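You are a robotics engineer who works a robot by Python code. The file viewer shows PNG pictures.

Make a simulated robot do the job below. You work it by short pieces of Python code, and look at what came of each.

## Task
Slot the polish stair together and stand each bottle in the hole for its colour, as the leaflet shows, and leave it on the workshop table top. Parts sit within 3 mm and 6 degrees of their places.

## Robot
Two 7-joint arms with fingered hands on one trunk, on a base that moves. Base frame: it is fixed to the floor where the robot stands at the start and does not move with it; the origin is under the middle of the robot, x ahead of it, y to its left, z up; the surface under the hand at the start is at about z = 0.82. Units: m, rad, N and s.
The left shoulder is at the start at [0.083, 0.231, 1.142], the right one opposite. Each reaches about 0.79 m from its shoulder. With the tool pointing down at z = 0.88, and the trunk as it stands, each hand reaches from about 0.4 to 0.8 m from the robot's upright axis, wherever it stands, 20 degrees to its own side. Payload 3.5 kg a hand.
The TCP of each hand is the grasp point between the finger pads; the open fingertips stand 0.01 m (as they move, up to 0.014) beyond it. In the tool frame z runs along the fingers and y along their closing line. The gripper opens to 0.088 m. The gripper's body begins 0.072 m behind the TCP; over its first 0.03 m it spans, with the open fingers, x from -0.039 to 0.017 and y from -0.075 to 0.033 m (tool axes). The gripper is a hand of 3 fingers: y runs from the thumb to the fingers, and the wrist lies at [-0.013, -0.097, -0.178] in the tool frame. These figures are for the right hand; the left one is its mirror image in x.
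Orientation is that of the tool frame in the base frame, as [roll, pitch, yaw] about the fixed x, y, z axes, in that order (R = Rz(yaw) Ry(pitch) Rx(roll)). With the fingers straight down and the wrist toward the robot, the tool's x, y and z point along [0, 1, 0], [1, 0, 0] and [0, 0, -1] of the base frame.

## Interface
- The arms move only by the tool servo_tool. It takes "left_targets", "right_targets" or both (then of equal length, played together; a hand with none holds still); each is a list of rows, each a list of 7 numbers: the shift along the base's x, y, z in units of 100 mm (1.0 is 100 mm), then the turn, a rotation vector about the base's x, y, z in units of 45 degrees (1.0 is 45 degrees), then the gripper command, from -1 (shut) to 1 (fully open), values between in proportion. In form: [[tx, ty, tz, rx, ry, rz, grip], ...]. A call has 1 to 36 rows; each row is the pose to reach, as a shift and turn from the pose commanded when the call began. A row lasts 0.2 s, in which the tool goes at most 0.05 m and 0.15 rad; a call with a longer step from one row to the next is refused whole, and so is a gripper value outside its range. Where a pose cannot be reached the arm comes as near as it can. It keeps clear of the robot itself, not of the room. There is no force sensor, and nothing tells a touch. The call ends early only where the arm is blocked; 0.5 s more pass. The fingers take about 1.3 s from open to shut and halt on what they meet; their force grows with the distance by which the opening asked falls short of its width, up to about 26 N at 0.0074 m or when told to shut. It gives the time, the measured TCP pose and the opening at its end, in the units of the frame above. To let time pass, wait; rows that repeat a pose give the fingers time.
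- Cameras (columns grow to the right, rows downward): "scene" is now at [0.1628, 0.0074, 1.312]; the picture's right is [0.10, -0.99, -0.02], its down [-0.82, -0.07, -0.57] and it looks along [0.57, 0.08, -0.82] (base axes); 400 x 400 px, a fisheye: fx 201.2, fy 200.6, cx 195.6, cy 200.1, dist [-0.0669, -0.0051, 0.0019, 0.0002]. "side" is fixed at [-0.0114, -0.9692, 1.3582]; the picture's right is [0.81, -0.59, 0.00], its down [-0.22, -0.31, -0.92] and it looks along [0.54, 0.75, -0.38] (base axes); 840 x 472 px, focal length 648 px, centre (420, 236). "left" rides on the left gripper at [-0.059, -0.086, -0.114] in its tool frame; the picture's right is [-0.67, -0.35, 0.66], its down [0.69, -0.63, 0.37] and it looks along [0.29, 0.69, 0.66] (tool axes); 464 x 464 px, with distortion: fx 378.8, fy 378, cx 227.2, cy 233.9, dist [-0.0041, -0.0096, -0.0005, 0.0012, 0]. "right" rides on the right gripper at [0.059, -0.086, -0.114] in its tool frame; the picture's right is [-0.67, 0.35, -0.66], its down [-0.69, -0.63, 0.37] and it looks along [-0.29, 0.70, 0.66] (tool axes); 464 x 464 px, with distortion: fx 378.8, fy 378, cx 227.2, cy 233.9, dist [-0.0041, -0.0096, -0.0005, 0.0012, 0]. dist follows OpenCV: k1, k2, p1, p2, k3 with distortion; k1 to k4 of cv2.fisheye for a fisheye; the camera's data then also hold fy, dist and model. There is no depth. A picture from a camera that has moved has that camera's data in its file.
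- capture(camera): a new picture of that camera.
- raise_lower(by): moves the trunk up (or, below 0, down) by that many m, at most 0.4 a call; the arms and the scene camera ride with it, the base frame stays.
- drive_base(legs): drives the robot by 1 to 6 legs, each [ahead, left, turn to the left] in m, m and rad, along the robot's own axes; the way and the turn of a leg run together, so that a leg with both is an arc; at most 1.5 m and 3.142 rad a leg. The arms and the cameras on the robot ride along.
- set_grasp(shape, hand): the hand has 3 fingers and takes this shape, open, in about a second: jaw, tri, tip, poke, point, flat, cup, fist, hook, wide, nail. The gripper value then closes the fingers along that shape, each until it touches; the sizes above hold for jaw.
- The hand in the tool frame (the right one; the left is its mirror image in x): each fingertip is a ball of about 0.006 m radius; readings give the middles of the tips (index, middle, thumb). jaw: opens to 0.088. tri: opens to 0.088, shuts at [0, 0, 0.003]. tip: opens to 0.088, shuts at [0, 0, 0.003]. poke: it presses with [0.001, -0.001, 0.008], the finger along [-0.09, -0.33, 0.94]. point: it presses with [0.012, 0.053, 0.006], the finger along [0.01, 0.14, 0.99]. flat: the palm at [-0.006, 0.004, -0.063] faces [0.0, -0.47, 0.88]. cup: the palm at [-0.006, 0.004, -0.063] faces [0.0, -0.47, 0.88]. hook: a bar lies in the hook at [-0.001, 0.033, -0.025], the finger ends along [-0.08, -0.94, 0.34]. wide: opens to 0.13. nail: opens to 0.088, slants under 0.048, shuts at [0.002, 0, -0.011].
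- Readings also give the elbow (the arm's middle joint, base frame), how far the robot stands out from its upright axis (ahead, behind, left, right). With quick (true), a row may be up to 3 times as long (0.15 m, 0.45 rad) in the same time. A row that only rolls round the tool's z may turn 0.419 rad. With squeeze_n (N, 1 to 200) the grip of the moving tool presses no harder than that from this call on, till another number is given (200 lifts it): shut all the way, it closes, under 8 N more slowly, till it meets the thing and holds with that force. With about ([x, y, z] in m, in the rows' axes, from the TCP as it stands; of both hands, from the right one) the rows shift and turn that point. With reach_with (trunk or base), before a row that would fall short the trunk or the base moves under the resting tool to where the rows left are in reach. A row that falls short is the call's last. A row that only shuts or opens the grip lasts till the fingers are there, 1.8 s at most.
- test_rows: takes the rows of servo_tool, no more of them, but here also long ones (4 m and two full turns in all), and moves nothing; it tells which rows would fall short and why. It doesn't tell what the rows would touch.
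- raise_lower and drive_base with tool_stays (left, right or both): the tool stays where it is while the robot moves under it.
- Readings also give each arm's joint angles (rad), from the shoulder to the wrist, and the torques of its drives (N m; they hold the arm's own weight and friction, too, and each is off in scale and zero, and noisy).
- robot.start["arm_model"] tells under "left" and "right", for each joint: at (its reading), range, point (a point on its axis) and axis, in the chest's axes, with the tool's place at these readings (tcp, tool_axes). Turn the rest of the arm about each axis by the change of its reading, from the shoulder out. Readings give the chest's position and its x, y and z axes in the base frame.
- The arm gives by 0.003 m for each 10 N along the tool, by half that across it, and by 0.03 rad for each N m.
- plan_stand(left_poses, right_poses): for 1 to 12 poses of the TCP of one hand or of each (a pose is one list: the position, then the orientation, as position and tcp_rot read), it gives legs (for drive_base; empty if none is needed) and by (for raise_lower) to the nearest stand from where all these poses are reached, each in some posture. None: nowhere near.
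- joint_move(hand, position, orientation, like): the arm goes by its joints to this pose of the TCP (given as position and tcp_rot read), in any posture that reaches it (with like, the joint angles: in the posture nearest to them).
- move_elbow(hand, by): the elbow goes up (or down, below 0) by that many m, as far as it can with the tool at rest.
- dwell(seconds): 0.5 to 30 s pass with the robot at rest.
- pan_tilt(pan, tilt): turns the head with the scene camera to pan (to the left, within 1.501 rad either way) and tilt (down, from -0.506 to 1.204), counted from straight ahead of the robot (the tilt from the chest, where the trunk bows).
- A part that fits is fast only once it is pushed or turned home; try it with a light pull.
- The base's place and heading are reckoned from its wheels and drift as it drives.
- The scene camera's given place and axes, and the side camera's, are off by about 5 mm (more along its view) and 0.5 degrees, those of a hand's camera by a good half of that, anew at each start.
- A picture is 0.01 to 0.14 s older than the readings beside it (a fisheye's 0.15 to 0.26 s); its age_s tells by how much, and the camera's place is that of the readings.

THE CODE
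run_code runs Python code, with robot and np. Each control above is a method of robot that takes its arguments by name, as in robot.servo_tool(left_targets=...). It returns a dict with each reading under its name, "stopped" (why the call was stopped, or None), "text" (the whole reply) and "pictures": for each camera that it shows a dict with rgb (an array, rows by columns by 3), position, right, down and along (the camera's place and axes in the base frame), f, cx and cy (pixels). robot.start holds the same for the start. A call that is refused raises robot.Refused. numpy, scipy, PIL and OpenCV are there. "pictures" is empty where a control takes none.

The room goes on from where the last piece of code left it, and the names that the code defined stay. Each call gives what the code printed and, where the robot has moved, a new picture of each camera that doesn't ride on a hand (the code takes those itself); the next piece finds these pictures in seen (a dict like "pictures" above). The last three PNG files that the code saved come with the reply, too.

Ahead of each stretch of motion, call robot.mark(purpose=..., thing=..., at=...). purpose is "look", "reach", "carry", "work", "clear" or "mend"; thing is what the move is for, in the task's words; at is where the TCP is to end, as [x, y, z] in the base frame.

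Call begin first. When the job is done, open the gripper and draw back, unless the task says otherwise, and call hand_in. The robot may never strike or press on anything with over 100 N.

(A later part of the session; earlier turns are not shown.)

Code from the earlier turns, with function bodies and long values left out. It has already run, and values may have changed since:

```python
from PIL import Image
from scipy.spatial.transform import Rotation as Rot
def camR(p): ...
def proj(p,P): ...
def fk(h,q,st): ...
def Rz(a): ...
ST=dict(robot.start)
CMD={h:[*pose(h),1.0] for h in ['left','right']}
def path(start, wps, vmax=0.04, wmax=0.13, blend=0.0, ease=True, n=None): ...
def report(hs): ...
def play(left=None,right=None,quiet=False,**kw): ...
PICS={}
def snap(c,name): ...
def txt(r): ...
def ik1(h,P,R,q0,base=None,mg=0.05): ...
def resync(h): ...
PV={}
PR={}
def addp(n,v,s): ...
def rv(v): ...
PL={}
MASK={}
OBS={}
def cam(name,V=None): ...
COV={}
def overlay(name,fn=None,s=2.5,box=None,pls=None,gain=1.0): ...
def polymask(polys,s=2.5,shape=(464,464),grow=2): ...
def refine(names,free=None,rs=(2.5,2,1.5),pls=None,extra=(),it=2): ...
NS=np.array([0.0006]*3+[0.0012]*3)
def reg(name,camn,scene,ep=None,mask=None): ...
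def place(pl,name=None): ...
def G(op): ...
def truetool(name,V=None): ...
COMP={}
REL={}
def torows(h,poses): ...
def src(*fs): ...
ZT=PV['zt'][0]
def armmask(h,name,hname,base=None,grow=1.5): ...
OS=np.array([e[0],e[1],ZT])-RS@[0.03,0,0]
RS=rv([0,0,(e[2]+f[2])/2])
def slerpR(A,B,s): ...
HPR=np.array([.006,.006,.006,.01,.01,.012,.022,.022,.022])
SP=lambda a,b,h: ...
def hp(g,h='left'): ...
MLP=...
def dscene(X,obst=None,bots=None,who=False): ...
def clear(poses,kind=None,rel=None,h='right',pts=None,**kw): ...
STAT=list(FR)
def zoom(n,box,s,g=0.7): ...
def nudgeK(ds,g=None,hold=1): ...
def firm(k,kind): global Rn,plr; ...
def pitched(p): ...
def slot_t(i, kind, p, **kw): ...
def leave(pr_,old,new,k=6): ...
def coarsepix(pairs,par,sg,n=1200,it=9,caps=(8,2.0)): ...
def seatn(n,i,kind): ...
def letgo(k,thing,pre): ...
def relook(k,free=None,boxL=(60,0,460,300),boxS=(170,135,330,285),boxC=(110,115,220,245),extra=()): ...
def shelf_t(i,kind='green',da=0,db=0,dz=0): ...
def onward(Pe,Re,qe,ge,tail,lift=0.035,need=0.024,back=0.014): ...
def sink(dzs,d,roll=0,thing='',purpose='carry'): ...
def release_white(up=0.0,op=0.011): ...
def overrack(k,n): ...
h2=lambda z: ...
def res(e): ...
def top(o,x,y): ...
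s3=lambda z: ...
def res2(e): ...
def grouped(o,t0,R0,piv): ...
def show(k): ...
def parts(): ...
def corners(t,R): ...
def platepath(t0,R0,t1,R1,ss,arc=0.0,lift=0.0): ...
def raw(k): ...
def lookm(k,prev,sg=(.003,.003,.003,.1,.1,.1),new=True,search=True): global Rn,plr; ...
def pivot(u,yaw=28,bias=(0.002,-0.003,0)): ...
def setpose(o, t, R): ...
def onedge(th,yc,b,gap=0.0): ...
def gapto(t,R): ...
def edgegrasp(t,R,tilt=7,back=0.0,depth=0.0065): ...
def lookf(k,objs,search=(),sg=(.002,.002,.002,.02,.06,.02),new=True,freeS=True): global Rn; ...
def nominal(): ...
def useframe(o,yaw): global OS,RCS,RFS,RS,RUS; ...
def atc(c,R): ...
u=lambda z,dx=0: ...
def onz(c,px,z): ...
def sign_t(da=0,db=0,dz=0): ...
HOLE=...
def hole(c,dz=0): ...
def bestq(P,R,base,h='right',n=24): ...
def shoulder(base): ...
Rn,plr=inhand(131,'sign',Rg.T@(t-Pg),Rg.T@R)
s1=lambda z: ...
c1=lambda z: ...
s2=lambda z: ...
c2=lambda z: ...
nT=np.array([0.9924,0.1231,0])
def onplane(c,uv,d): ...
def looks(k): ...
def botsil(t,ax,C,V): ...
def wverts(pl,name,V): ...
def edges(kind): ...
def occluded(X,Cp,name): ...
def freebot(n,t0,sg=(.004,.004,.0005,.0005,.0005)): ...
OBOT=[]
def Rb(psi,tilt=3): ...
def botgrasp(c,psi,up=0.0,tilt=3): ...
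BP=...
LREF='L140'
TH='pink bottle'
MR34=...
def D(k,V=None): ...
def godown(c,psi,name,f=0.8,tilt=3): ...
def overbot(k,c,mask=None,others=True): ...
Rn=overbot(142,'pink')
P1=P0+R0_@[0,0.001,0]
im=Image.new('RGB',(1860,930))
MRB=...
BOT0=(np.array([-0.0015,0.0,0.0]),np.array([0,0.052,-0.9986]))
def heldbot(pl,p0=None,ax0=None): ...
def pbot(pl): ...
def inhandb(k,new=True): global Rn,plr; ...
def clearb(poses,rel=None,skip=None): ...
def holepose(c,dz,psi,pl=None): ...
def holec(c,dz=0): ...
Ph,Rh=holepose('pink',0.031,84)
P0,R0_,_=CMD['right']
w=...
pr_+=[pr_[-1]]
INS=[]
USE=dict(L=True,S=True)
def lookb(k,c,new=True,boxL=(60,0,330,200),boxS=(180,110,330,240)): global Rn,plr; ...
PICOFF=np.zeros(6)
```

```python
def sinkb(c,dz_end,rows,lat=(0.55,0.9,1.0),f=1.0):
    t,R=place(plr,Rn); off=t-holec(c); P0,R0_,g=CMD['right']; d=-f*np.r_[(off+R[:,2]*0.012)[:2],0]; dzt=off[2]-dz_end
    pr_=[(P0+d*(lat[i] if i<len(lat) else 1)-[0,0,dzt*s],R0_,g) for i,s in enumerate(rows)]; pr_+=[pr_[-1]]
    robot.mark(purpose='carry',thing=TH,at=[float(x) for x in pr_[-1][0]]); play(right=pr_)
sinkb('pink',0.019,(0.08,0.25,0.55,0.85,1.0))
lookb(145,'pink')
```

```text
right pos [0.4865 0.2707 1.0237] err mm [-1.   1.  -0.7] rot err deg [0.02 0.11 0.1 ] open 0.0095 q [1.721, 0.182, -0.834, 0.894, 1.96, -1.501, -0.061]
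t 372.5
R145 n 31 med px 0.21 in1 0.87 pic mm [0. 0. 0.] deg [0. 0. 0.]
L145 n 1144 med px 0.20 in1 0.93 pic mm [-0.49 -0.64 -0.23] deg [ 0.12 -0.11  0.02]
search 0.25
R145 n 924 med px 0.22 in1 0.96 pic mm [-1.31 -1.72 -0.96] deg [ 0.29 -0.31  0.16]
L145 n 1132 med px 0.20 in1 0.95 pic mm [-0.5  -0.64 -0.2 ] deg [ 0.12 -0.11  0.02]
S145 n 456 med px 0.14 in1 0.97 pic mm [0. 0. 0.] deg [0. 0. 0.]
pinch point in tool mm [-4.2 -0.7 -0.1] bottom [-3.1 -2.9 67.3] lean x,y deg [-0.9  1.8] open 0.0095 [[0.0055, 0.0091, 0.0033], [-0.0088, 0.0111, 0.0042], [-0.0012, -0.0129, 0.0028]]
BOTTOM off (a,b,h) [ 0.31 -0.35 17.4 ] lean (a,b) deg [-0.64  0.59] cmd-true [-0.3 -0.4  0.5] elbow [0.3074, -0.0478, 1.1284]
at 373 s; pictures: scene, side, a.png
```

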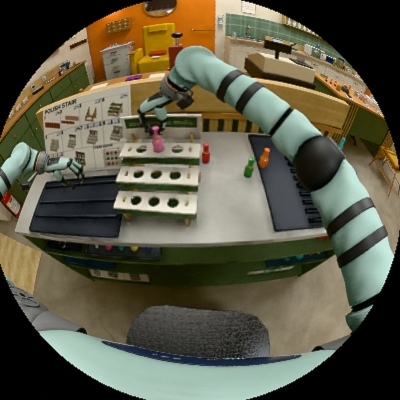

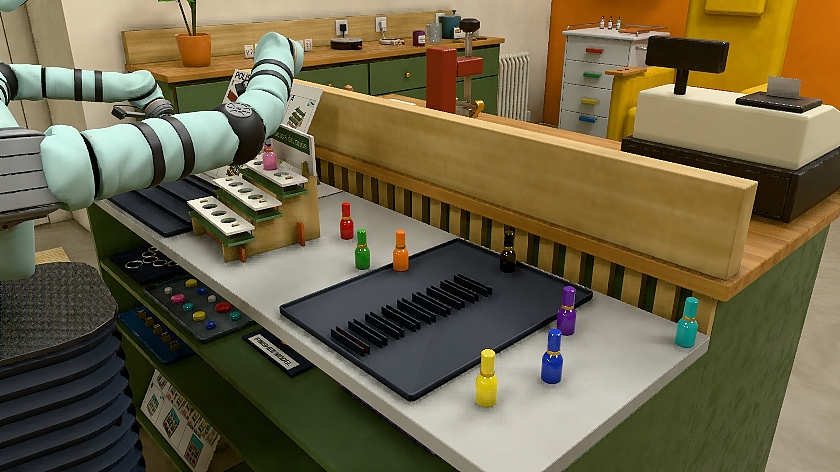

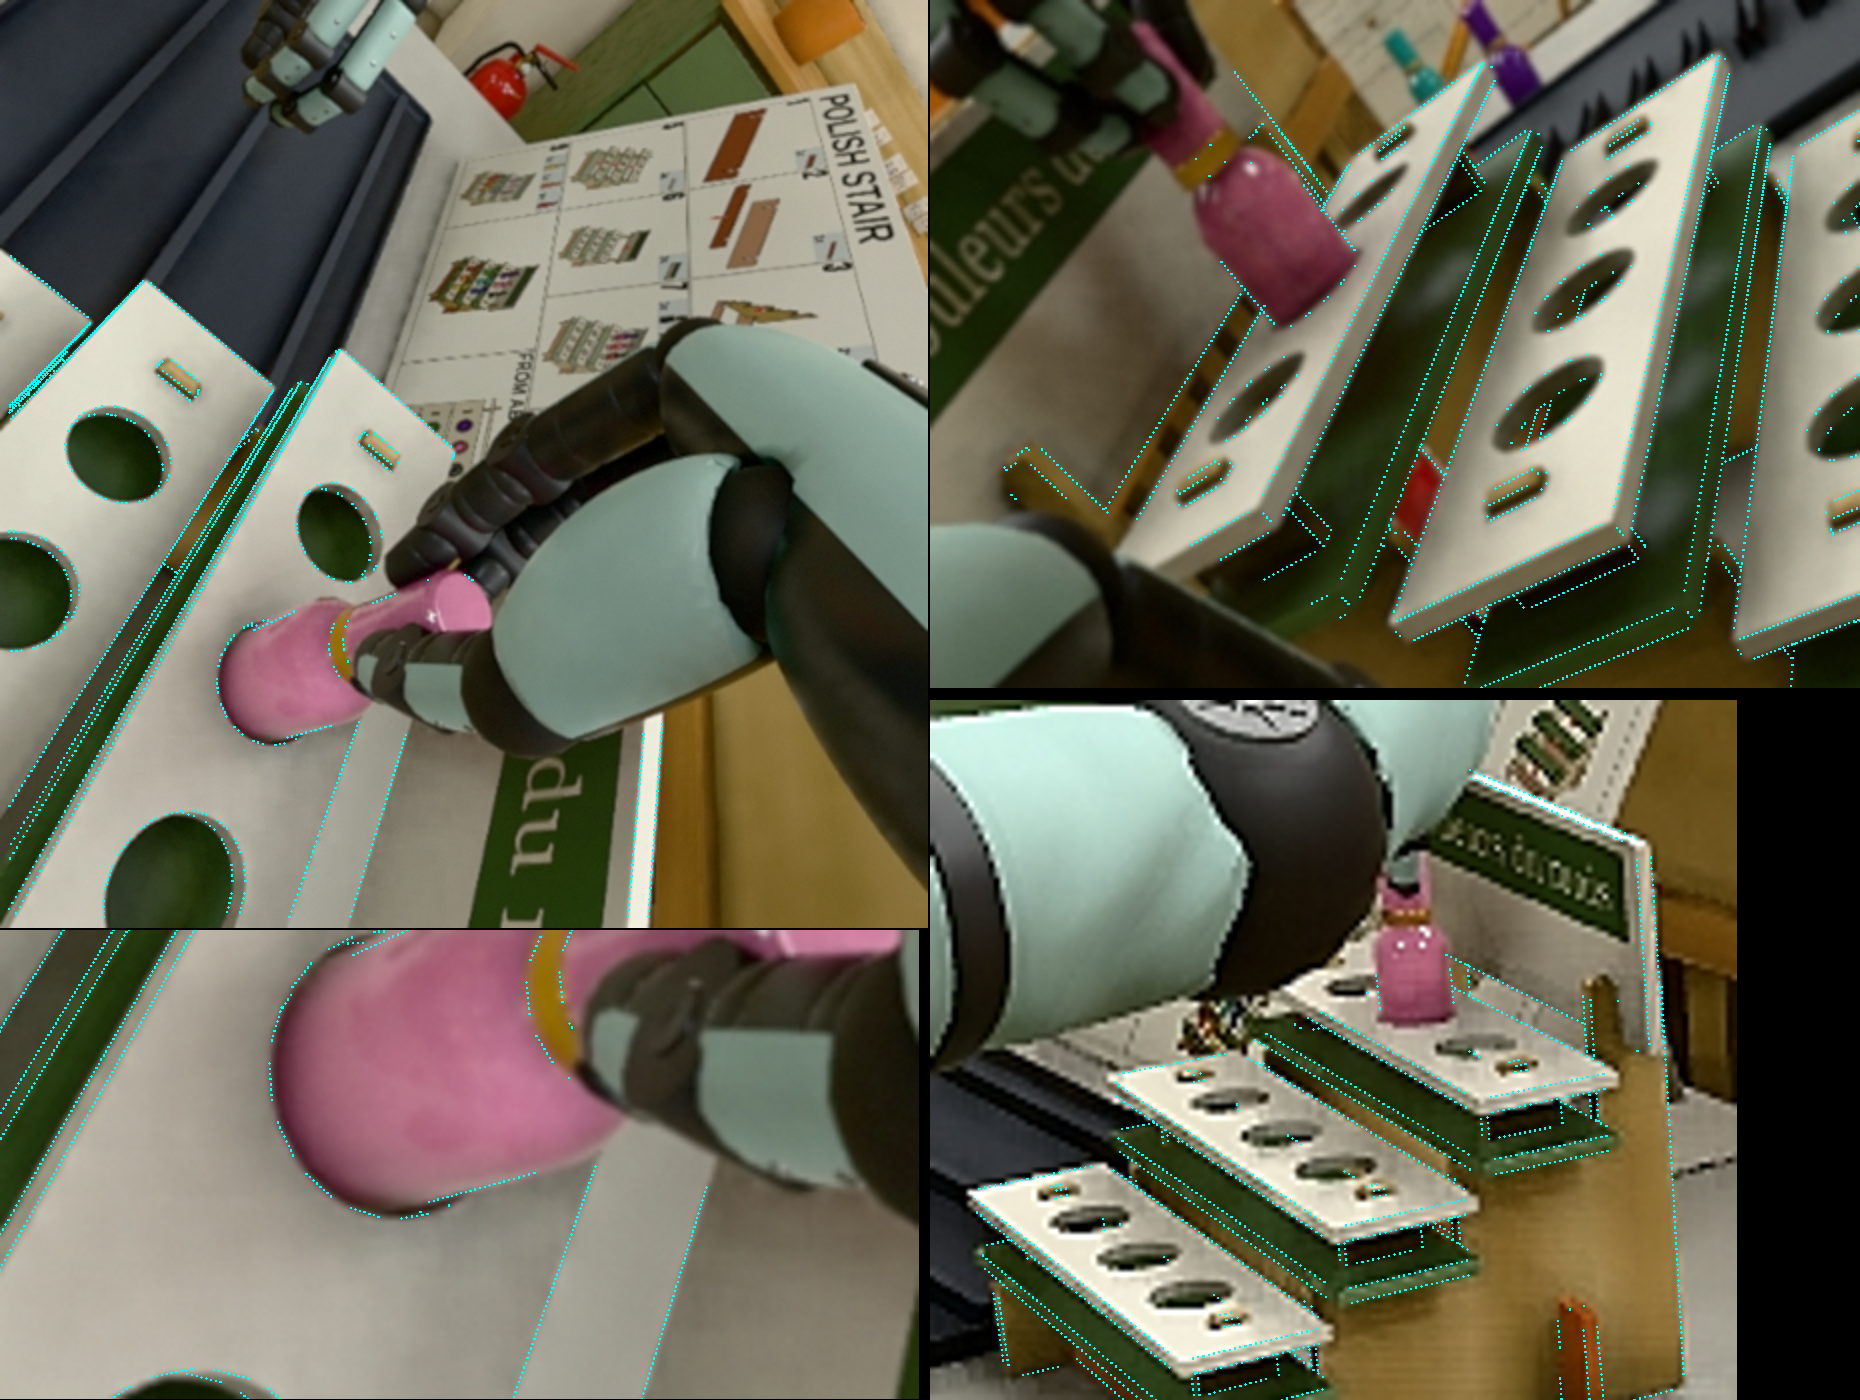

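```python
sinkb('pink',0.0,(0.2,0.5,0.78,0.94,1.0),f=0.0); print(ST['right_joint torques'])
def releaseb(k,c,up=0.032,tail=(),op=0.024):
    P0,R0_,_=CMD['right']; g=G(op)
    pr_=[(P0,R0_,g)]+path((P0,R0_,g),[(P0+[0,0,up],R0_,g,0.012)]+list(tail),blend=0.7)
    robot.mark(purpose='clear',thing=TH,at=[float(x) for x in pr_[-1][0]]); play(right=pr_+[pr_[-1]])
    freebot('I:'+c,holec(c),(.002,.002,.002,.02,.02)); INS.append('I:'+c); OBOT.append('I:'+c); checkb(k)
def checkb(k,new=True,boxL=(60,0,400,250)):
    Rn,Ln_,Sn='R%d'%k,'L%d'%k,'S%d'%k; sc_=STAT+INS
    if new:
        for c_,n in(('right',Rn),('left',Ln_),('side',Sn)): snap(c_,n)
    reg(Rn,'right',sc_,None,MR34|MRB); PR['pic:'+Rn]=(PICOFF.copy(),NS*2); PV['pic:'+Rn][:]=PICOFF; coarsepix([(Rn,o) for o in STAT],'pic:'+Rn,(.002,.002,.002,.002,.002,.002)); ns=[Rn]
    if USE['L']: reg(Ln_,'left',sc_); PR['pic:'+Ln_]=(PV['pic:'+LREF].copy(),NS*2); PV['pic:'+Ln_][:]=PV['pic:'+LREF]; MASK[Ln_]=armmask('right',Ln_,Rn,MLP); ns.append(Ln_)
    reg(Sn,'side',sc_); MASK[Sn]=armmask('right',Sn,Rn)
    if USE['S']: ns.append(Sn)
    refine(ns,free=lambda n:n in['pic:'+Rn,'pic:'+Ln_],rs=(2.5,2),pls=STAT) ; coarsepix([(n,INS[-1]) for n in ns],INS[-1],(.001,.001,.001,.005,.005))
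    refine(ns,free=lambda n:n in['pic:'+Rn,'pic:'+Ln_]+INS,rs=(2,1.5))
    for b in INS: print(b,((place(b)[0]-holec(b[2:]))@RS*1e3).round(1),np.degrees(PV[b][3:]).round(1))
    im=Image.new('RGB',(1860,930)); im.paste(overlay(Rn,s=2,gain=1.2),(0,0))
    if USE['L']: im.paste(overlay(Ln_,s=930/(boxL[2]-boxL[0]),box=boxL),(930,0))
    im.save('a.png')
P0,R0_,_=CMD['right']
releaseb(146,'pink',tail=[(P0+RS@[-0.03,-0.03,0.085],R0_,G(0.024),0.025)])
```

```text
right pos [0.4856 0.2717 1.0062] err mm [-1.9  2.  -0.8] rot err deg [0.02 0.11 0.1 ] open 0.0095 q [1.684, 0.182, -0.845, 0.92, 1.93, -1.473, -0.068]
t 373.9
[15.49, 3.9, 4.2, 1.82, 0.17, 0.25, 0.05]
right pos [0.4592 0.2392 1.0919] err mm [ 0.9  0.3 -0.1] rot err deg [0.01 0.05 0.05] open 0.0228 q [1.763, 0.339, -0.805, 1.143, 2.068, -1.628, 0.155]
t 376.7
R146 n 885 med px 0.24 in1 0.95 pic mm [-1.55 -1.37 -0.02] deg [ 0.15 -0.22  0.15]
L146 n 1164 med px 0.19 in1 0.93 pic mm [-0.5  -0.62 -0.16] deg [ 0.11 -0.12  0.02]
S146 n 461 med px 0.14 in1 0.95 pic mm [0. 0. 0.] deg [0. 0. 0.]
R146 n 882 med px 0.23 in1 0.97 pic mm [-1.59 -1.36 -0.05] deg [ 0.14 -0.22  0.15]
L146 n 1167 med px 0.19 in1 0.95 pic mm [-0.5  -0.62 -0.17] deg [ 0.11 -0.12  0.02]
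S146 n 460 med px 0.14 in1 0.96 pic mm [0. 0. 0.] deg [0. 0. 0.]
I:pink [-0.7  0.   0.2] [0.1 0.1]
at 377 s; pictures: scene, side, a.png
```

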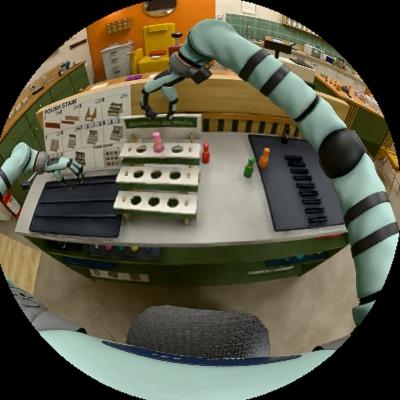

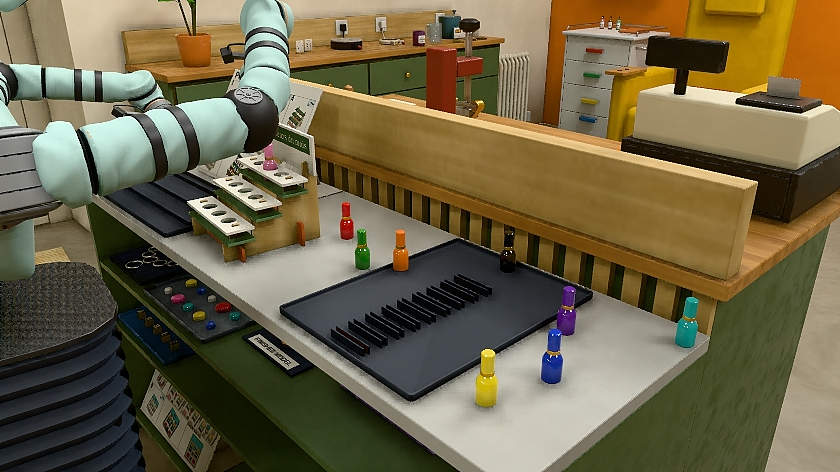

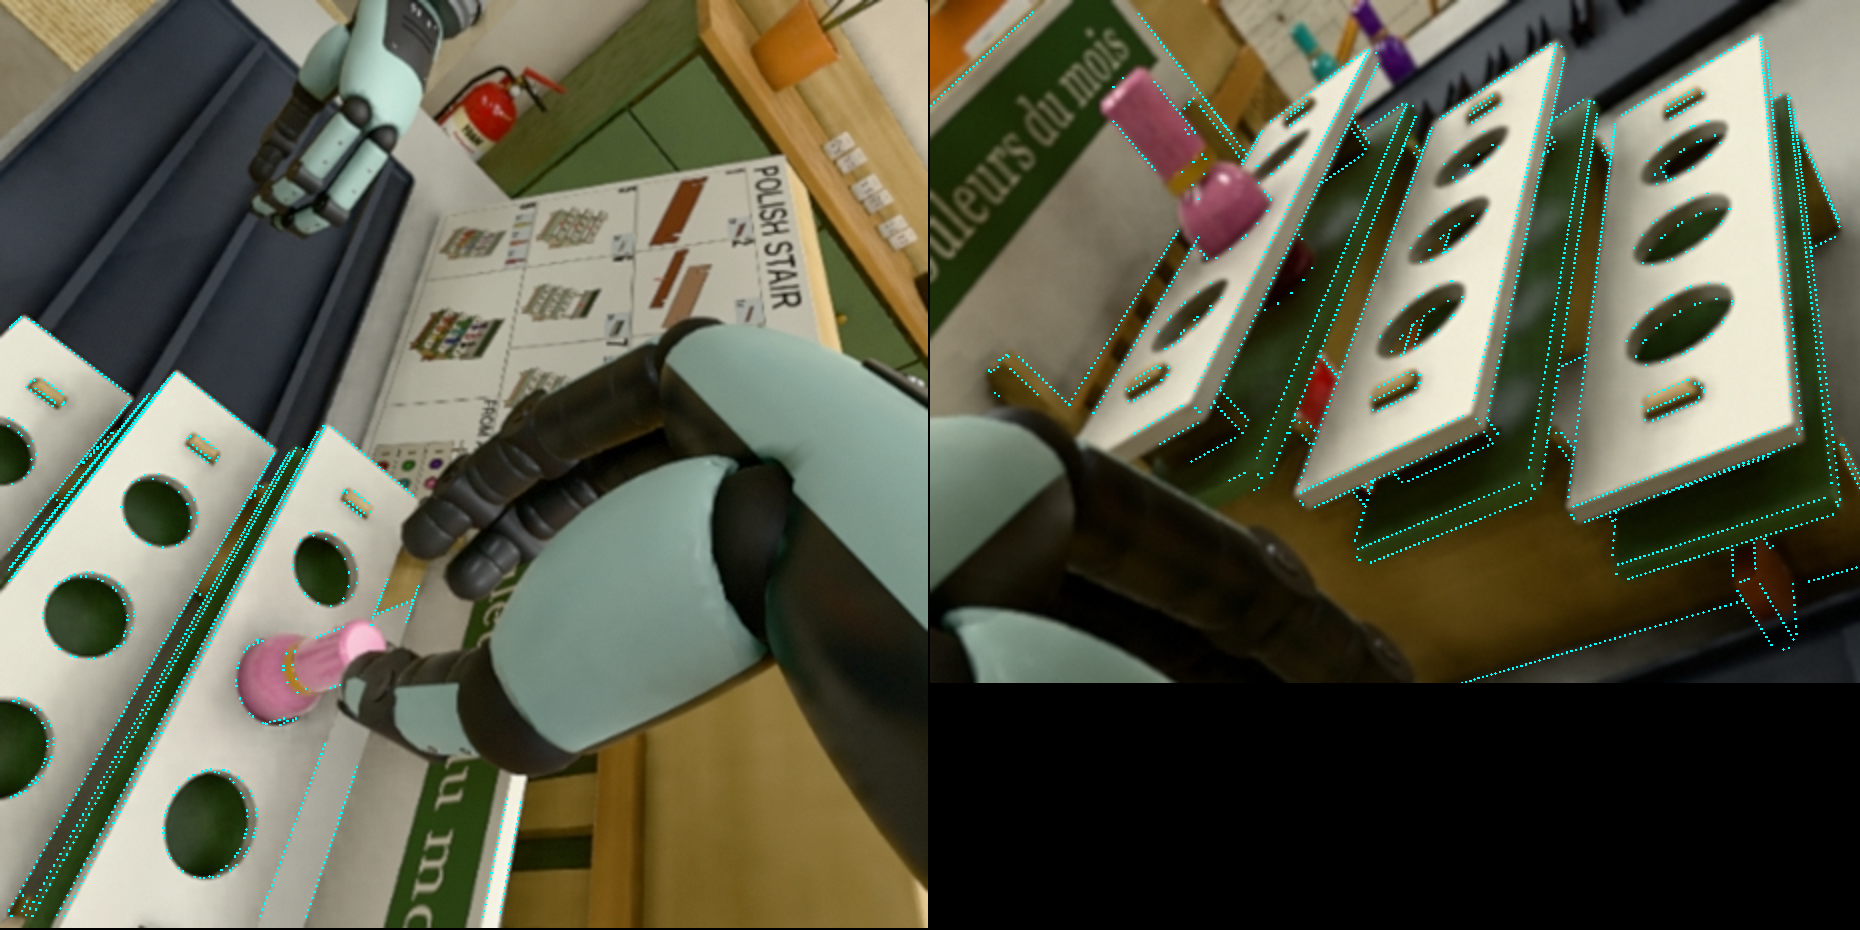

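```python
def gapof(base):
    ph=np.radians(base[2]-7.1); return 0.3146-(0.992*base[0]+0.124*base[1])-max(0.243*np.cos(ph),0.223*np.cos(ph)+0.195*np.sin(ph))
def scan(base,cs=('black','purple','green','teal','blue','red','orange','yellow')):
    sh=shoulder(base); print(base,'gap',round(gapof(base),3),sh.round(3))
    for c in cs:
        P=place('B:'+c)[0]+[0,0,0.0675]; d=P-sh; p0=np.degrees(np.arctan2(d[1],d[0])); out=[]
        for dp in ((0,20) if np.hypot(*d[:2])>0.55 else (0,30,60)):
            r=bestq(P,Rb(p0+dp),base); out.append('%d:'%(p0+dp)+('none' if r is None else 'm%.2f q4 %.2f ez %.2f'%(r[1],r[0][3],r[2][2])))
        r=bestq(hole(c,0.0675+0.05),Rb(80),base); print('  ',c,'d %.2f'%np.hypot(*d[:2]),' | '.join(out),' || hole','none' if r is None else '%s m%.2f'%(r[0].round(2),r[1]))
for base in ((0.012,-0.085,24,0),(0.008,-0.10,27,0)): scan(base)
NB=(0.012,-0.085,24,0); B0=np.r_[ST['robot x, y, heading'][:2],0]
ride=lambda P,b: np.r_[b[:2],0]+Rz(b[2])@(np.array(P)-B0)
c=dict(cam('L146')); c['position']=ride(c['position'],NB)
for k in('right','down','along'): c[k]=Rz(NB[2])@c[k]
print('left tcp',ride(ST['left_position'],NB),'right',ride(ST['right_position'],NB),'left elbow',ride(ST['left_elbow'],NB))
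print({cc:(proj(c,hole(cc,0.024)).round(0).tolist(),proj(c,hole(cc,0.08)).round(0).tolist()) for cc in HOLE})
# how well does the right camera alone place the bottle?
sv={k:PV[k].copy() for k in('h:b144','pic:R144')}; refine(['R144'],free=lambda n:n in('h:b144','pic:R144'),rs=(2,1.5)); t,R=place('h:b144','R144'); print(((t-holec('pink'))@RS*1e3).round(2),np.degrees(R[:,2]@RS)[:2].round(2))
```

```text
(0.012, -0.085, 24, 0) gap 0.043 [ 0.182 -0.262  1.142]
   black d 0.59 8:m1.12 q4 1.39 ez 0.97 | 28:m1.20 q4 1.31 ez 0.99  || hole [ 1.71  0.52 -0.98  1.36  1.78 -1.39  0.61] m0.92
   purple d 0.52 -13:m0.80 q4 1.71 ez 1.09 | 16:m0.93 q4 1.58 ez 1.07 | 46:m1.09 q4 1.33 ez 0.96  || hole [ 2.    0.19 -1.34  0.72  2.11 -1.13  0.27] m0.59
   green d 0.46 35:m0.51 q4 2.00 ez 0.87 | 65:m0.62 q4 1.90 ez 0.87 | 95:m0.84 q4 1.67 ez 0.92  || hole [ 1.97  0.26 -1.39  1.07  1.88 -1.02  0.58] m0.66
   teal d 0.68 -21:m0.59 q4 0.62 ez 1.09 | -1:m0.30 q4 0.34 ez 1.10  || hole [ 2.05  0.46 -1.57  1.37  1.9  -0.86  0.67] m0.86
   blue d 0.44 -26:m0.49 q4 2.03 ez 1.12 | 3:m0.57 q4 1.94 ez 1.06 | 33:m0.78 q4 1.73 ez 1.02  || hole [ 1.7   0.55 -1.11  1.6   1.66 -1.29  0.84] m0.91
   red d 0.59 44:m1.07 q4 1.41 ez 1.12 | 64:m1.10 q4 1.33 ez 1.12  || hole [ 2.01  0.24 -1.52  1.28  1.72 -0.9   0.86] m0.65
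   orange d 0.47 26:m0.56 q4 1.96 ez 0.88 | 56:m0.67 q4 1.85 ez 0.90 | 86:m0.89 q4 1.62 ez 0.95  || hole [ 1.89  0.4  -1.39  1.55  1.57 -1.05  1.01] m0.80
   yellow d 0.34 -32:m0.09 q4 2.42 ez 1.10 | -2:m0.17 q4 2.34 ez 1.08 | 27:m0.35 q4 2.16 ez 1.05  || hole [ 1.5   0.4  -0.97  1.77  1.47 -1.54  1.06] m0.75
(0.008, -0.1, 27, 0) gap 0.043 [ 0.187 -0.268  1.142]
   black d 0.58 9:m1.10 q4 1.41 ez 0.96 | 29:m1.18 q4 1.34 ez 0.97  || hole [ 1.82  0.62 -1.2   1.36  1.88 -1.21  0.58] m0.99
   purple d 0.52 -13:m0.78 q4 1.74 ez 1.03 | 16:m0.90 q4 1.61 ez 1.07 | 46:m1.07 q4 1.37 ez 0.96  || hole [ 1.91  0.19 -1.11  0.68  1.9  -1.24  0.32] m0.59
   green d 0.46 36:m0.51 q4 2.01 ez 0.87 | 66:m0.61 q4 1.90 ez 0.89 | 96:m0.84 q4 1.68 ez 0.92  || hole [ 1.9   0.27 -1.29  1.05  1.8  -1.11  0.61] m0.67
   teal d 0.67 -21:m0.69 q4 0.73 ez 1.13 | -1:m0.50 q4 0.53 ez 1.11  || hole [ 1.96  0.48 -1.46  1.35  1.82 -0.97  0.71] m0.88
   blue d 0.44 -26:m0.45 q4 2.07 ez 1.08 | 3:m0.54 q4 1.98 ez 1.05 | 33:m0.74 q4 1.77 ez 1.00  || hole [ 1.61  0.53 -0.99  1.59  1.62 -1.42  0.86] m0.93
   red d 0.59 45:m1.10 q4 1.40 ez 1.11 | 65:m1.11 q4 1.32 ez 1.09  || hole [ 1.94  0.26 -1.44  1.25  1.67 -0.99  0.87] m0.66
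   orange d 0.47 27:m0.55 q4 1.97 ez 0.88 | 57:m0.66 q4 1.86 ez 0.91 | 87:m0.89 q4 1.63 ez 0.94  || hole [ 1.77  0.4  -1.26  1.53  1.53 -1.19  1.01] m0.80
   yellow d 0.34 -32:m0.06 q4 2.45 ez 1.13 | -2:m0.13 q4 2.38 ez 1.02 | 27:m0.31 q4 2.20 ez 0.98  || hole [ 1.46  0.4  -0.92  1.75  1.46 -1.6   1.06] m0.76
left tcp [0.2648 0.4492 0.9384] right [0.4458 0.2455 1.0919] left elbow [-0.0906  0.4617  1.1317]
{'purple': ([137.0, 113.0], [89.0, 62.0]), 'pink': ([167.0, 78.0], [124.0, 26.0]), 'black': ([194.0, 45.0], [156.0, -6.0]), 'green': ([199.0, 133.0], [154.0, 80.0]), 'teal': ([228.0, 94.0], [188.0, 39.0]), 'blue': ([255.0, 58.0], [219.0, 3.0]), 'red': ([273.0, 157.0], [231.0, 100.0]), 'orange': ([301.0, 113.0], [264.0, 55.0]), 'yellow': ([325.0, 73.0], [293.0, 15.0])}
R144 n 866 med px 0.21 in1 0.96 pic mm [-1.76 -0.84  0.15] deg [ 0.27 -0.24  0.24]
[ 1.57 -0.9  33.44] [-1.12  0.75]
at 377 s; pictures: none, as the robot has not moved
```

```python
PV['h:b144'][:]=sv['h:b144']; PV['pic:R144'][:]=sv['pic:R144']
NB=(0.009,-0.096,25.5,0); th=np.radians(NB[2]); Dp=np.array(NB[:2])-B0[:2]
M=np.array([[np.sin(th),-(1-np.cos(th))],[1-np.cos(th),np.sin(th)]])/th; leg=np.linalg.solve(M,Dp); print(leg,gapof(NB))
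for s in(.25,.5,.75,1):
    a=th*s; b=B0[:2]+np.array([[np.sin(a),-(1-np.cos(a))],[1-np.cos(a),np.sin(a)]])/th@leg; bb=(b[0],b[1],np.degrees(a),0)
    print(np.round(bb,3),round(gapof(bb),3),ride(ST['left_position'],bb).round(3),ride(ST['right_position'],bb).round(3))
    for h in('left','right'): clear([(ride(ST[h+'_position'],bb),Rz(bb[2])@CMD[h][1],CMD[h][2])],h=h)
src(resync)
robot.mark(purpose='reach',thing='black bottle',at=[float(x) for x in ride(ST['right_position'],NB)])
r=robot.drive_base(legs=[[float(leg[0]),float(leg[1]),float(th)]]); ST.update(r); print(r['text'][:1500])
```

```text
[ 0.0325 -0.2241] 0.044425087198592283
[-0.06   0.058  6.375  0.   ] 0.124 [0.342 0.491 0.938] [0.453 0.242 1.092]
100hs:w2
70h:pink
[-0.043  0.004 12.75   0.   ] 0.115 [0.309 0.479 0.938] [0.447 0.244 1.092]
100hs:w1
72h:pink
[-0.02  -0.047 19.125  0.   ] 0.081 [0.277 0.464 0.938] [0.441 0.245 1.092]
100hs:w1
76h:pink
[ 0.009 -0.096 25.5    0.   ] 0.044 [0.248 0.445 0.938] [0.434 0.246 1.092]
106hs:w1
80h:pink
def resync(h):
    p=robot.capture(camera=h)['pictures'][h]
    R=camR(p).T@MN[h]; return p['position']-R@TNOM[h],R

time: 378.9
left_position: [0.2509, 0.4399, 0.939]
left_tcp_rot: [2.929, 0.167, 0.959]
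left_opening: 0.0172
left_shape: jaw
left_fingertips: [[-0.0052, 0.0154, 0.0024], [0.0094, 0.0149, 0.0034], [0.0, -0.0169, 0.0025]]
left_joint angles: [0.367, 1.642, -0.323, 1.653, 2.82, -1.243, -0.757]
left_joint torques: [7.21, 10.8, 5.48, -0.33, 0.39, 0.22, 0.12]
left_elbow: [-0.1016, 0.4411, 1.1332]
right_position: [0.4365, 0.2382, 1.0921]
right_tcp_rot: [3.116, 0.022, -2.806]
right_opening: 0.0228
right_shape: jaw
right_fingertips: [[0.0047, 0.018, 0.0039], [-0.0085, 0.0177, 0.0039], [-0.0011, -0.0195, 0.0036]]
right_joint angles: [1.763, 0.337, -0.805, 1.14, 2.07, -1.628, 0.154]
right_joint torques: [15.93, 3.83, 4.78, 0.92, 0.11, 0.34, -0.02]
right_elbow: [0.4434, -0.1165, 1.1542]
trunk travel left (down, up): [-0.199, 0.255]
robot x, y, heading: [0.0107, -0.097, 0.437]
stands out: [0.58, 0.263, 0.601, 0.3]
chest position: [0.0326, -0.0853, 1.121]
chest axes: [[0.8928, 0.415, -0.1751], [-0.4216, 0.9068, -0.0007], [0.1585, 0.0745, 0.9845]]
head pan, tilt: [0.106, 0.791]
at 379 s; pictures: scene, side
```

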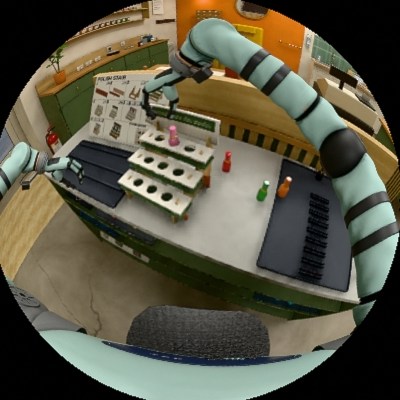

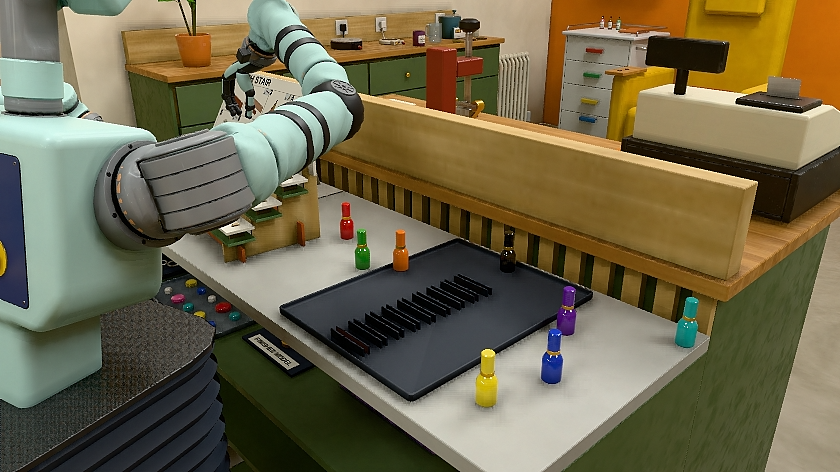

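```python
bx,by,hd=ST['robot x, y, heading']; BASE=(bx,by,np.degrees(hd),0.0)
for h in('left','right'): CMD[h]=[ride(CMD[h][0],BASE),Rz(BASE[2])@CMD[h][1],CMD[h][2]]; report([h])
for c_,n in(('right','R147'),('left','L147'),('scene','C147'),('side','S147')): snap(c_,n)
addp('ep1',np.zeros(3),[.01,.01,.02]); sc_=STAT+OBOT
reg('R147','right',sc_,'ep1',MR34|MRB); reg('L147','left',sc_,'ep1',None); reg('C147','scene',sc_,'ep1',None); reg('S147','side',sc_)
for n,o in(('R147','R146'),('L147','L146'),('C147','C140')): PV['pic:'+n][:]=PV['pic:'+o]; PR['pic:'+n]=(PV['pic:'+o].copy(),NS.copy())
MASK['L147']=armmask('right','L147','R147',MLP); MASK['C147']=armmask('right','C147','R147'); 
ns=['R147','L147','C147']
for sg in((.006,.006,.015),(.002,.002,.004)): print(coarsepix([(n,o) for n in ns for o in STAT],'ep1',sg,n=2500,it=12,caps=(14,2)),PV['ep1'])
refine(ns,free=lambda n:n=='ep1',rs=(2.5,2)); refine(ns,free=lambda n:n in['ep1']+['pic:'+x for x in ns],rs=(2,1.5)); print(PV['ep1'],COV['ep1'])
im=Image.new('RGB',(1860,1660)); im.paste(overlay('R147',s=2),(0,0)); im.paste(overlay('L147',s=2),(930,0)); im.paste(overlay('C147',s=4.4,box=(100,95,360,255)),(0,930)); im.save('a.png')
```

```text
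left pos [0.2509 0.4399 0.939 ] err mm [-0.8 -2.1 -1. ] rot err deg [ 0.17 -0.12  0.01] open 0.0172 q [0.367, 1.642, -0.323, 1.653, 2.82, -1.243, -0.757]
right pos [0.4365 0.2382 1.0921] err mm [-1.2 -2.5  0.1] rot err deg [0.05 0.07 0.17] open 0.0228 q [1.763, 0.337, -0.805, 1.14, 2.07, -1.628, 0.154]
0.43832135029181835 [-0.0018  0.0053  0.0007]
0.4353415605576443 [-0.002   0.0055  0.0004]
R147 n 1029 med px 0.76 in1 0.73 pic mm [-1.59 -1.36 -0.05] deg [ 0.14 -0.22  0.15]
L147 n 1343 med px 0.42 in1 0.83 pic mm [-0.5  -0.62 -0.17] deg [ 0.11 -0.12  0.02]
C147 n 400 med px 0.78 in1 0.63 pic mm [ 0.05 -0.4  -0.41] deg [-0.05  0.01 -0.02]
R147 n 1010 med px 0.24 in1 0.86 pic mm [-0.94 -0.66  0.31] deg [ 0.24 -0.21  0.17]
L147 n 1323 med px 0.20 in1 0.94 pic mm [ 0.29 -1.3   0.13] deg [ 0.05 -0.11  0.  ]
C147 n 388 med px 0.38 in1 0.86 pic mm [-0.95 -0.25 -0.73] deg [-0.03  0.1   0.01]
[-0.0019  0.0065  0.0042] [0.0005 0.0004 0.0008]
at 379 s; pictures: a.png
```

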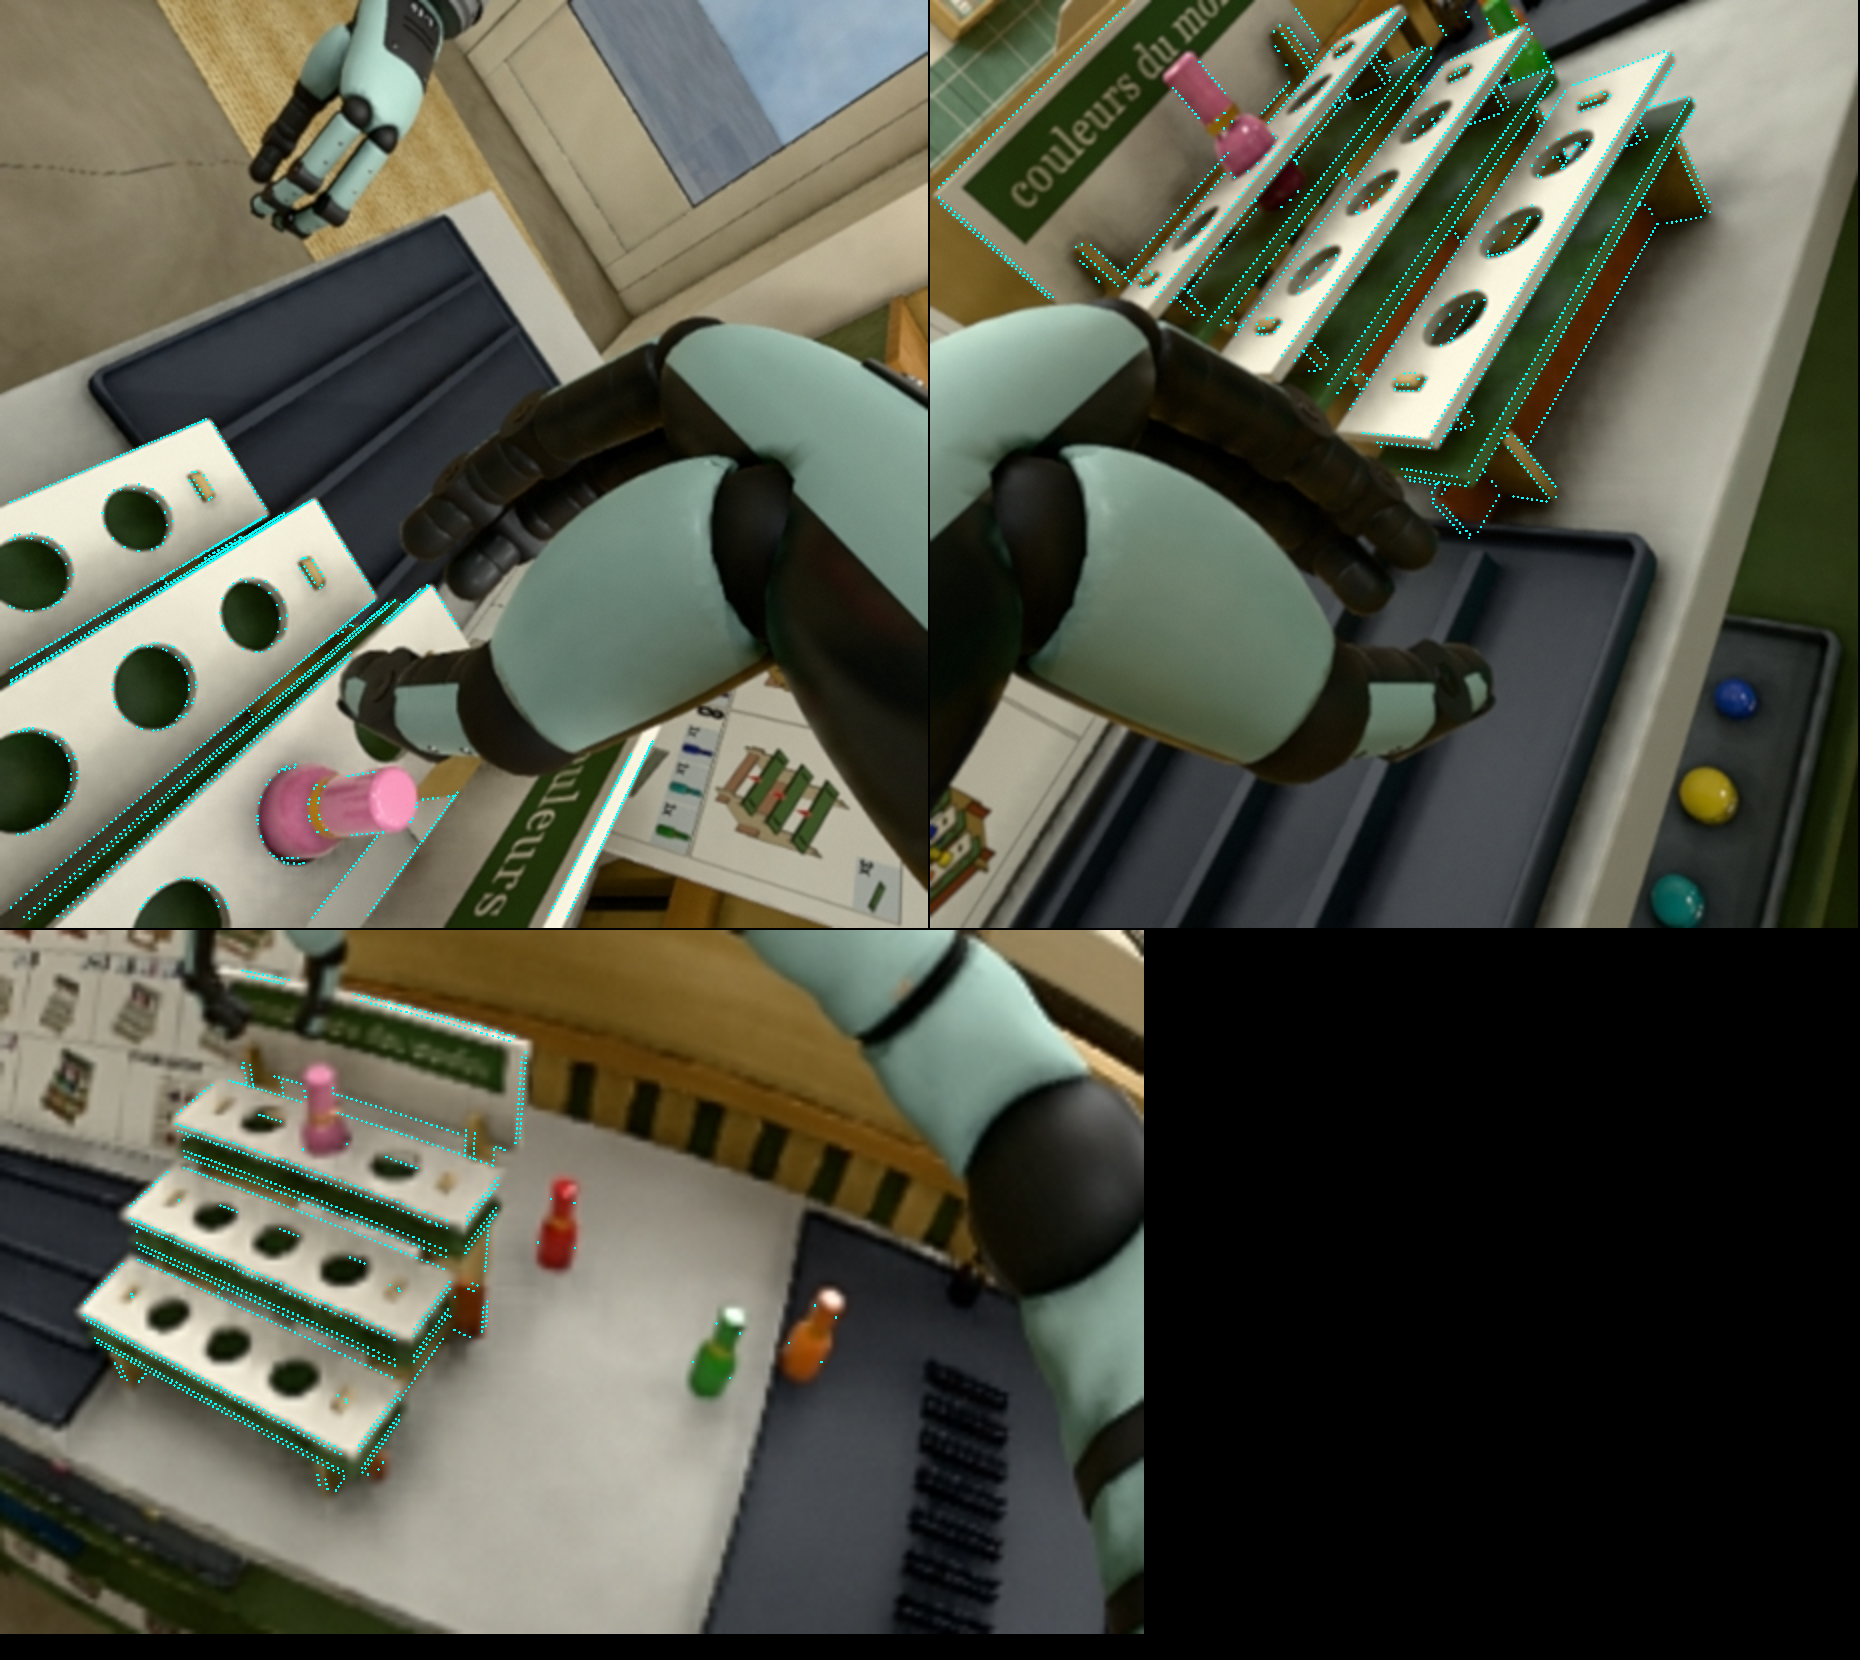

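```python
e=PV['ep1'].copy(); Re_=rv([0,0,e[2]]); NEW=lambda X: Re_.T@(np.array(X)-[.45+e[0],e[1],0])+[.45,0,0]
old={o:place(o) for o in STAT+OBOT}
addp('stair',np.zeros(6),(.001,.001,.0001,.001,.001,.005)); cen=NEW(SP(0.1,0,0))
for o in STAT: t,R=old[o]; grouped(o,NEW(t),Re_.T@R,(0.1,0,0) if o[:3]=='s:c' else (0,0.028,0))
for o in OBOT: t,R=old[o]; freebot(o,NEW(t),(.002,.002,.002,.02,.02) if o[0]=='I' else (.004,.004,.0005,.0005,.0005))
useframe(NEW(OS)[:2],np.degrees(np.arctan2(RS[1,0],RS[0,0])-e[2])); print(OS)
for k_ in list(OBS): del OBS[k_]
for n in ns: PICS[n]['ep']=None
stats_=refine(ns,free=lambda n:n in['pic:'+x for x in ns],rs=(2,1.5))
MASK['S147']=armmask('right','S147','R147'); MASK['S147'][:,:215]=True
sidecam=PV['cam:side'].copy(); cs=cam('S147'); M0=camR(PICS['S147']); pos=NEW(cs['position']); Mn=np.array([cs['right'],cs['down'],cs['along']])@Re_
PV['cam:side'][:]=np.r_[M0@(pos-PICS['S147']['position']),Rot.from_matrix(Mn@M0.T).as_rotvec()]; refine(['S147'],free=lambda n:False or n=='pic:S147',rs=(1.5,))
LREF='L147'; USE['S']=False; PICOFF=np.r_[-0.0005,-0.0003,0,0.001,-0.001,0.001]
print({b:place(b)[0].round(4).tolist() for b in OBOT}); print('wall n of black, teal',nT@place('B:black')[0],nT@place('B:teal')[0])
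def armclear(poses):
    q=ST['right_joint angles']; out=[]
    for p in poses:
        q,e_=ik1('right',p[0],p[1],q); pts=fk('right',q,ST)[2]; out.append((np.round(q,2).tolist(),pts[3].round(2).tolist(),round(float(e_),4)))
    for o in out[::max(1,len(out)//4)]+out[-1:]: print('   ',*o)
def reachb(c,psi,mid=None,tilt=3,vmax=0.047,up=0.034):
    Pg,Rg=botgrasp(c,psi,tilt=tilt); P0,R0_,g0=CMD['right']; g=G(0.034)
    w=[(np.array(p),slerpR(R0_,Rg,s),g) for p,s in(mid or [])]+[(Pg+[0,0,up+0.028],Rg,g),(Pg+[0,0,up],Rg,g,0.02)]
    pr_=path(CMD['right'],w,vmax=vmax,wmax=0.14,blend=1.0); pr_=[(p,r,g0 if i<1 else g) for i,(p,r,_) in enumerate(pr_)]; pr_+=[pr_[-1]]
    clearb(pr_); r=robot.test_rows(right_targets=torows('right',pr_)); print(txt(r),len(pr_)); armclear(pr_); return pr_,'every row' in r['text']
TH='black bottle'
pr_,ok=reachb('black',28,[((0.50,0.10,1.09),0.35),((0.71,-0.135,1.02),0.9)])
```

```text
[0.3456 0.2584 0.8212]
R147 n 1008 med px 0.24 in1 0.86 pic mm [-0.89 -0.85  0.37] deg [ 0.27 -0.2   0.2 ]
L147 n 1323 med px 0.19 in1 0.94 pic mm [ 0.28 -1.31  0.13] deg [ 0.05 -0.11  0.  ]
C147 n 387 med px 0.38 in1 0.87 pic mm [-1.02 -0.27 -0.74] deg [-0.03  0.1   0.02]
S147 n 269 med px 0.17 in1 0.99 pic mm [-0. -0.  0.] deg [-0.  0. -0.]
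{'B:red': [0.6025, 0.141, 0.8213], 'B:green': [0.5538, -0.0029, 0.8212], 'B:orange': [0.6029, -0.0606, 0.8262], 'B:yellow': [0.4705, -0.4546, 0.8212], 'B:blue': [0.5792, -0.4686, 0.8212], 'B:purple': [0.6904, -0.3938, 0.8212], 'B:teal': [0.8127, -0.5251, 0.8212], 'B:black': [0.7627, -0.1818, 0.8259], 'I:pink': [0.4946, 0.2618, 0.9394]}
wall n of black, teal 0.7345496953183885 0.7418666240742915
77h:pink 79h:pink 63h:sign 49h:sign 55h:sign 77h:sign 104h:sign 143h:sign 134hrange 111hwall 85hwall 61hwall 39hwall 26hwall 22hwall 20hblack 20hblack
every row is in reach 17
    [1.74, 0.38, -0.81, 1.19, 2.05, -1.62, 0.2] [0.45, -0.13, 1.15] 0.0
    [1.56, 0.89, -0.82, 1.73, 1.92, -1.55, 0.7] [0.49, -0.28, 1.15] 0.0
    [1.33, 1.2, -0.75, 1.73, 1.79, -1.45, 0.75] [0.46, -0.39, 1.13] 0.0
    [1.15, 1.27, -0.73, 1.45, 1.61, -1.26, 0.69] [0.45, -0.42, 1.11] 0.0
    [1.07, 1.22, -0.74, 1.36, 1.52, -1.14, 0.64] [0.45, -0.42, 1.08] 0.0
    [1.07, 1.22, -0.74, 1.36, 1.52, -1.14, 0.64] [0.45, -0.42, 1.08] 0.0
at 379 s; pictures: scene, side
```

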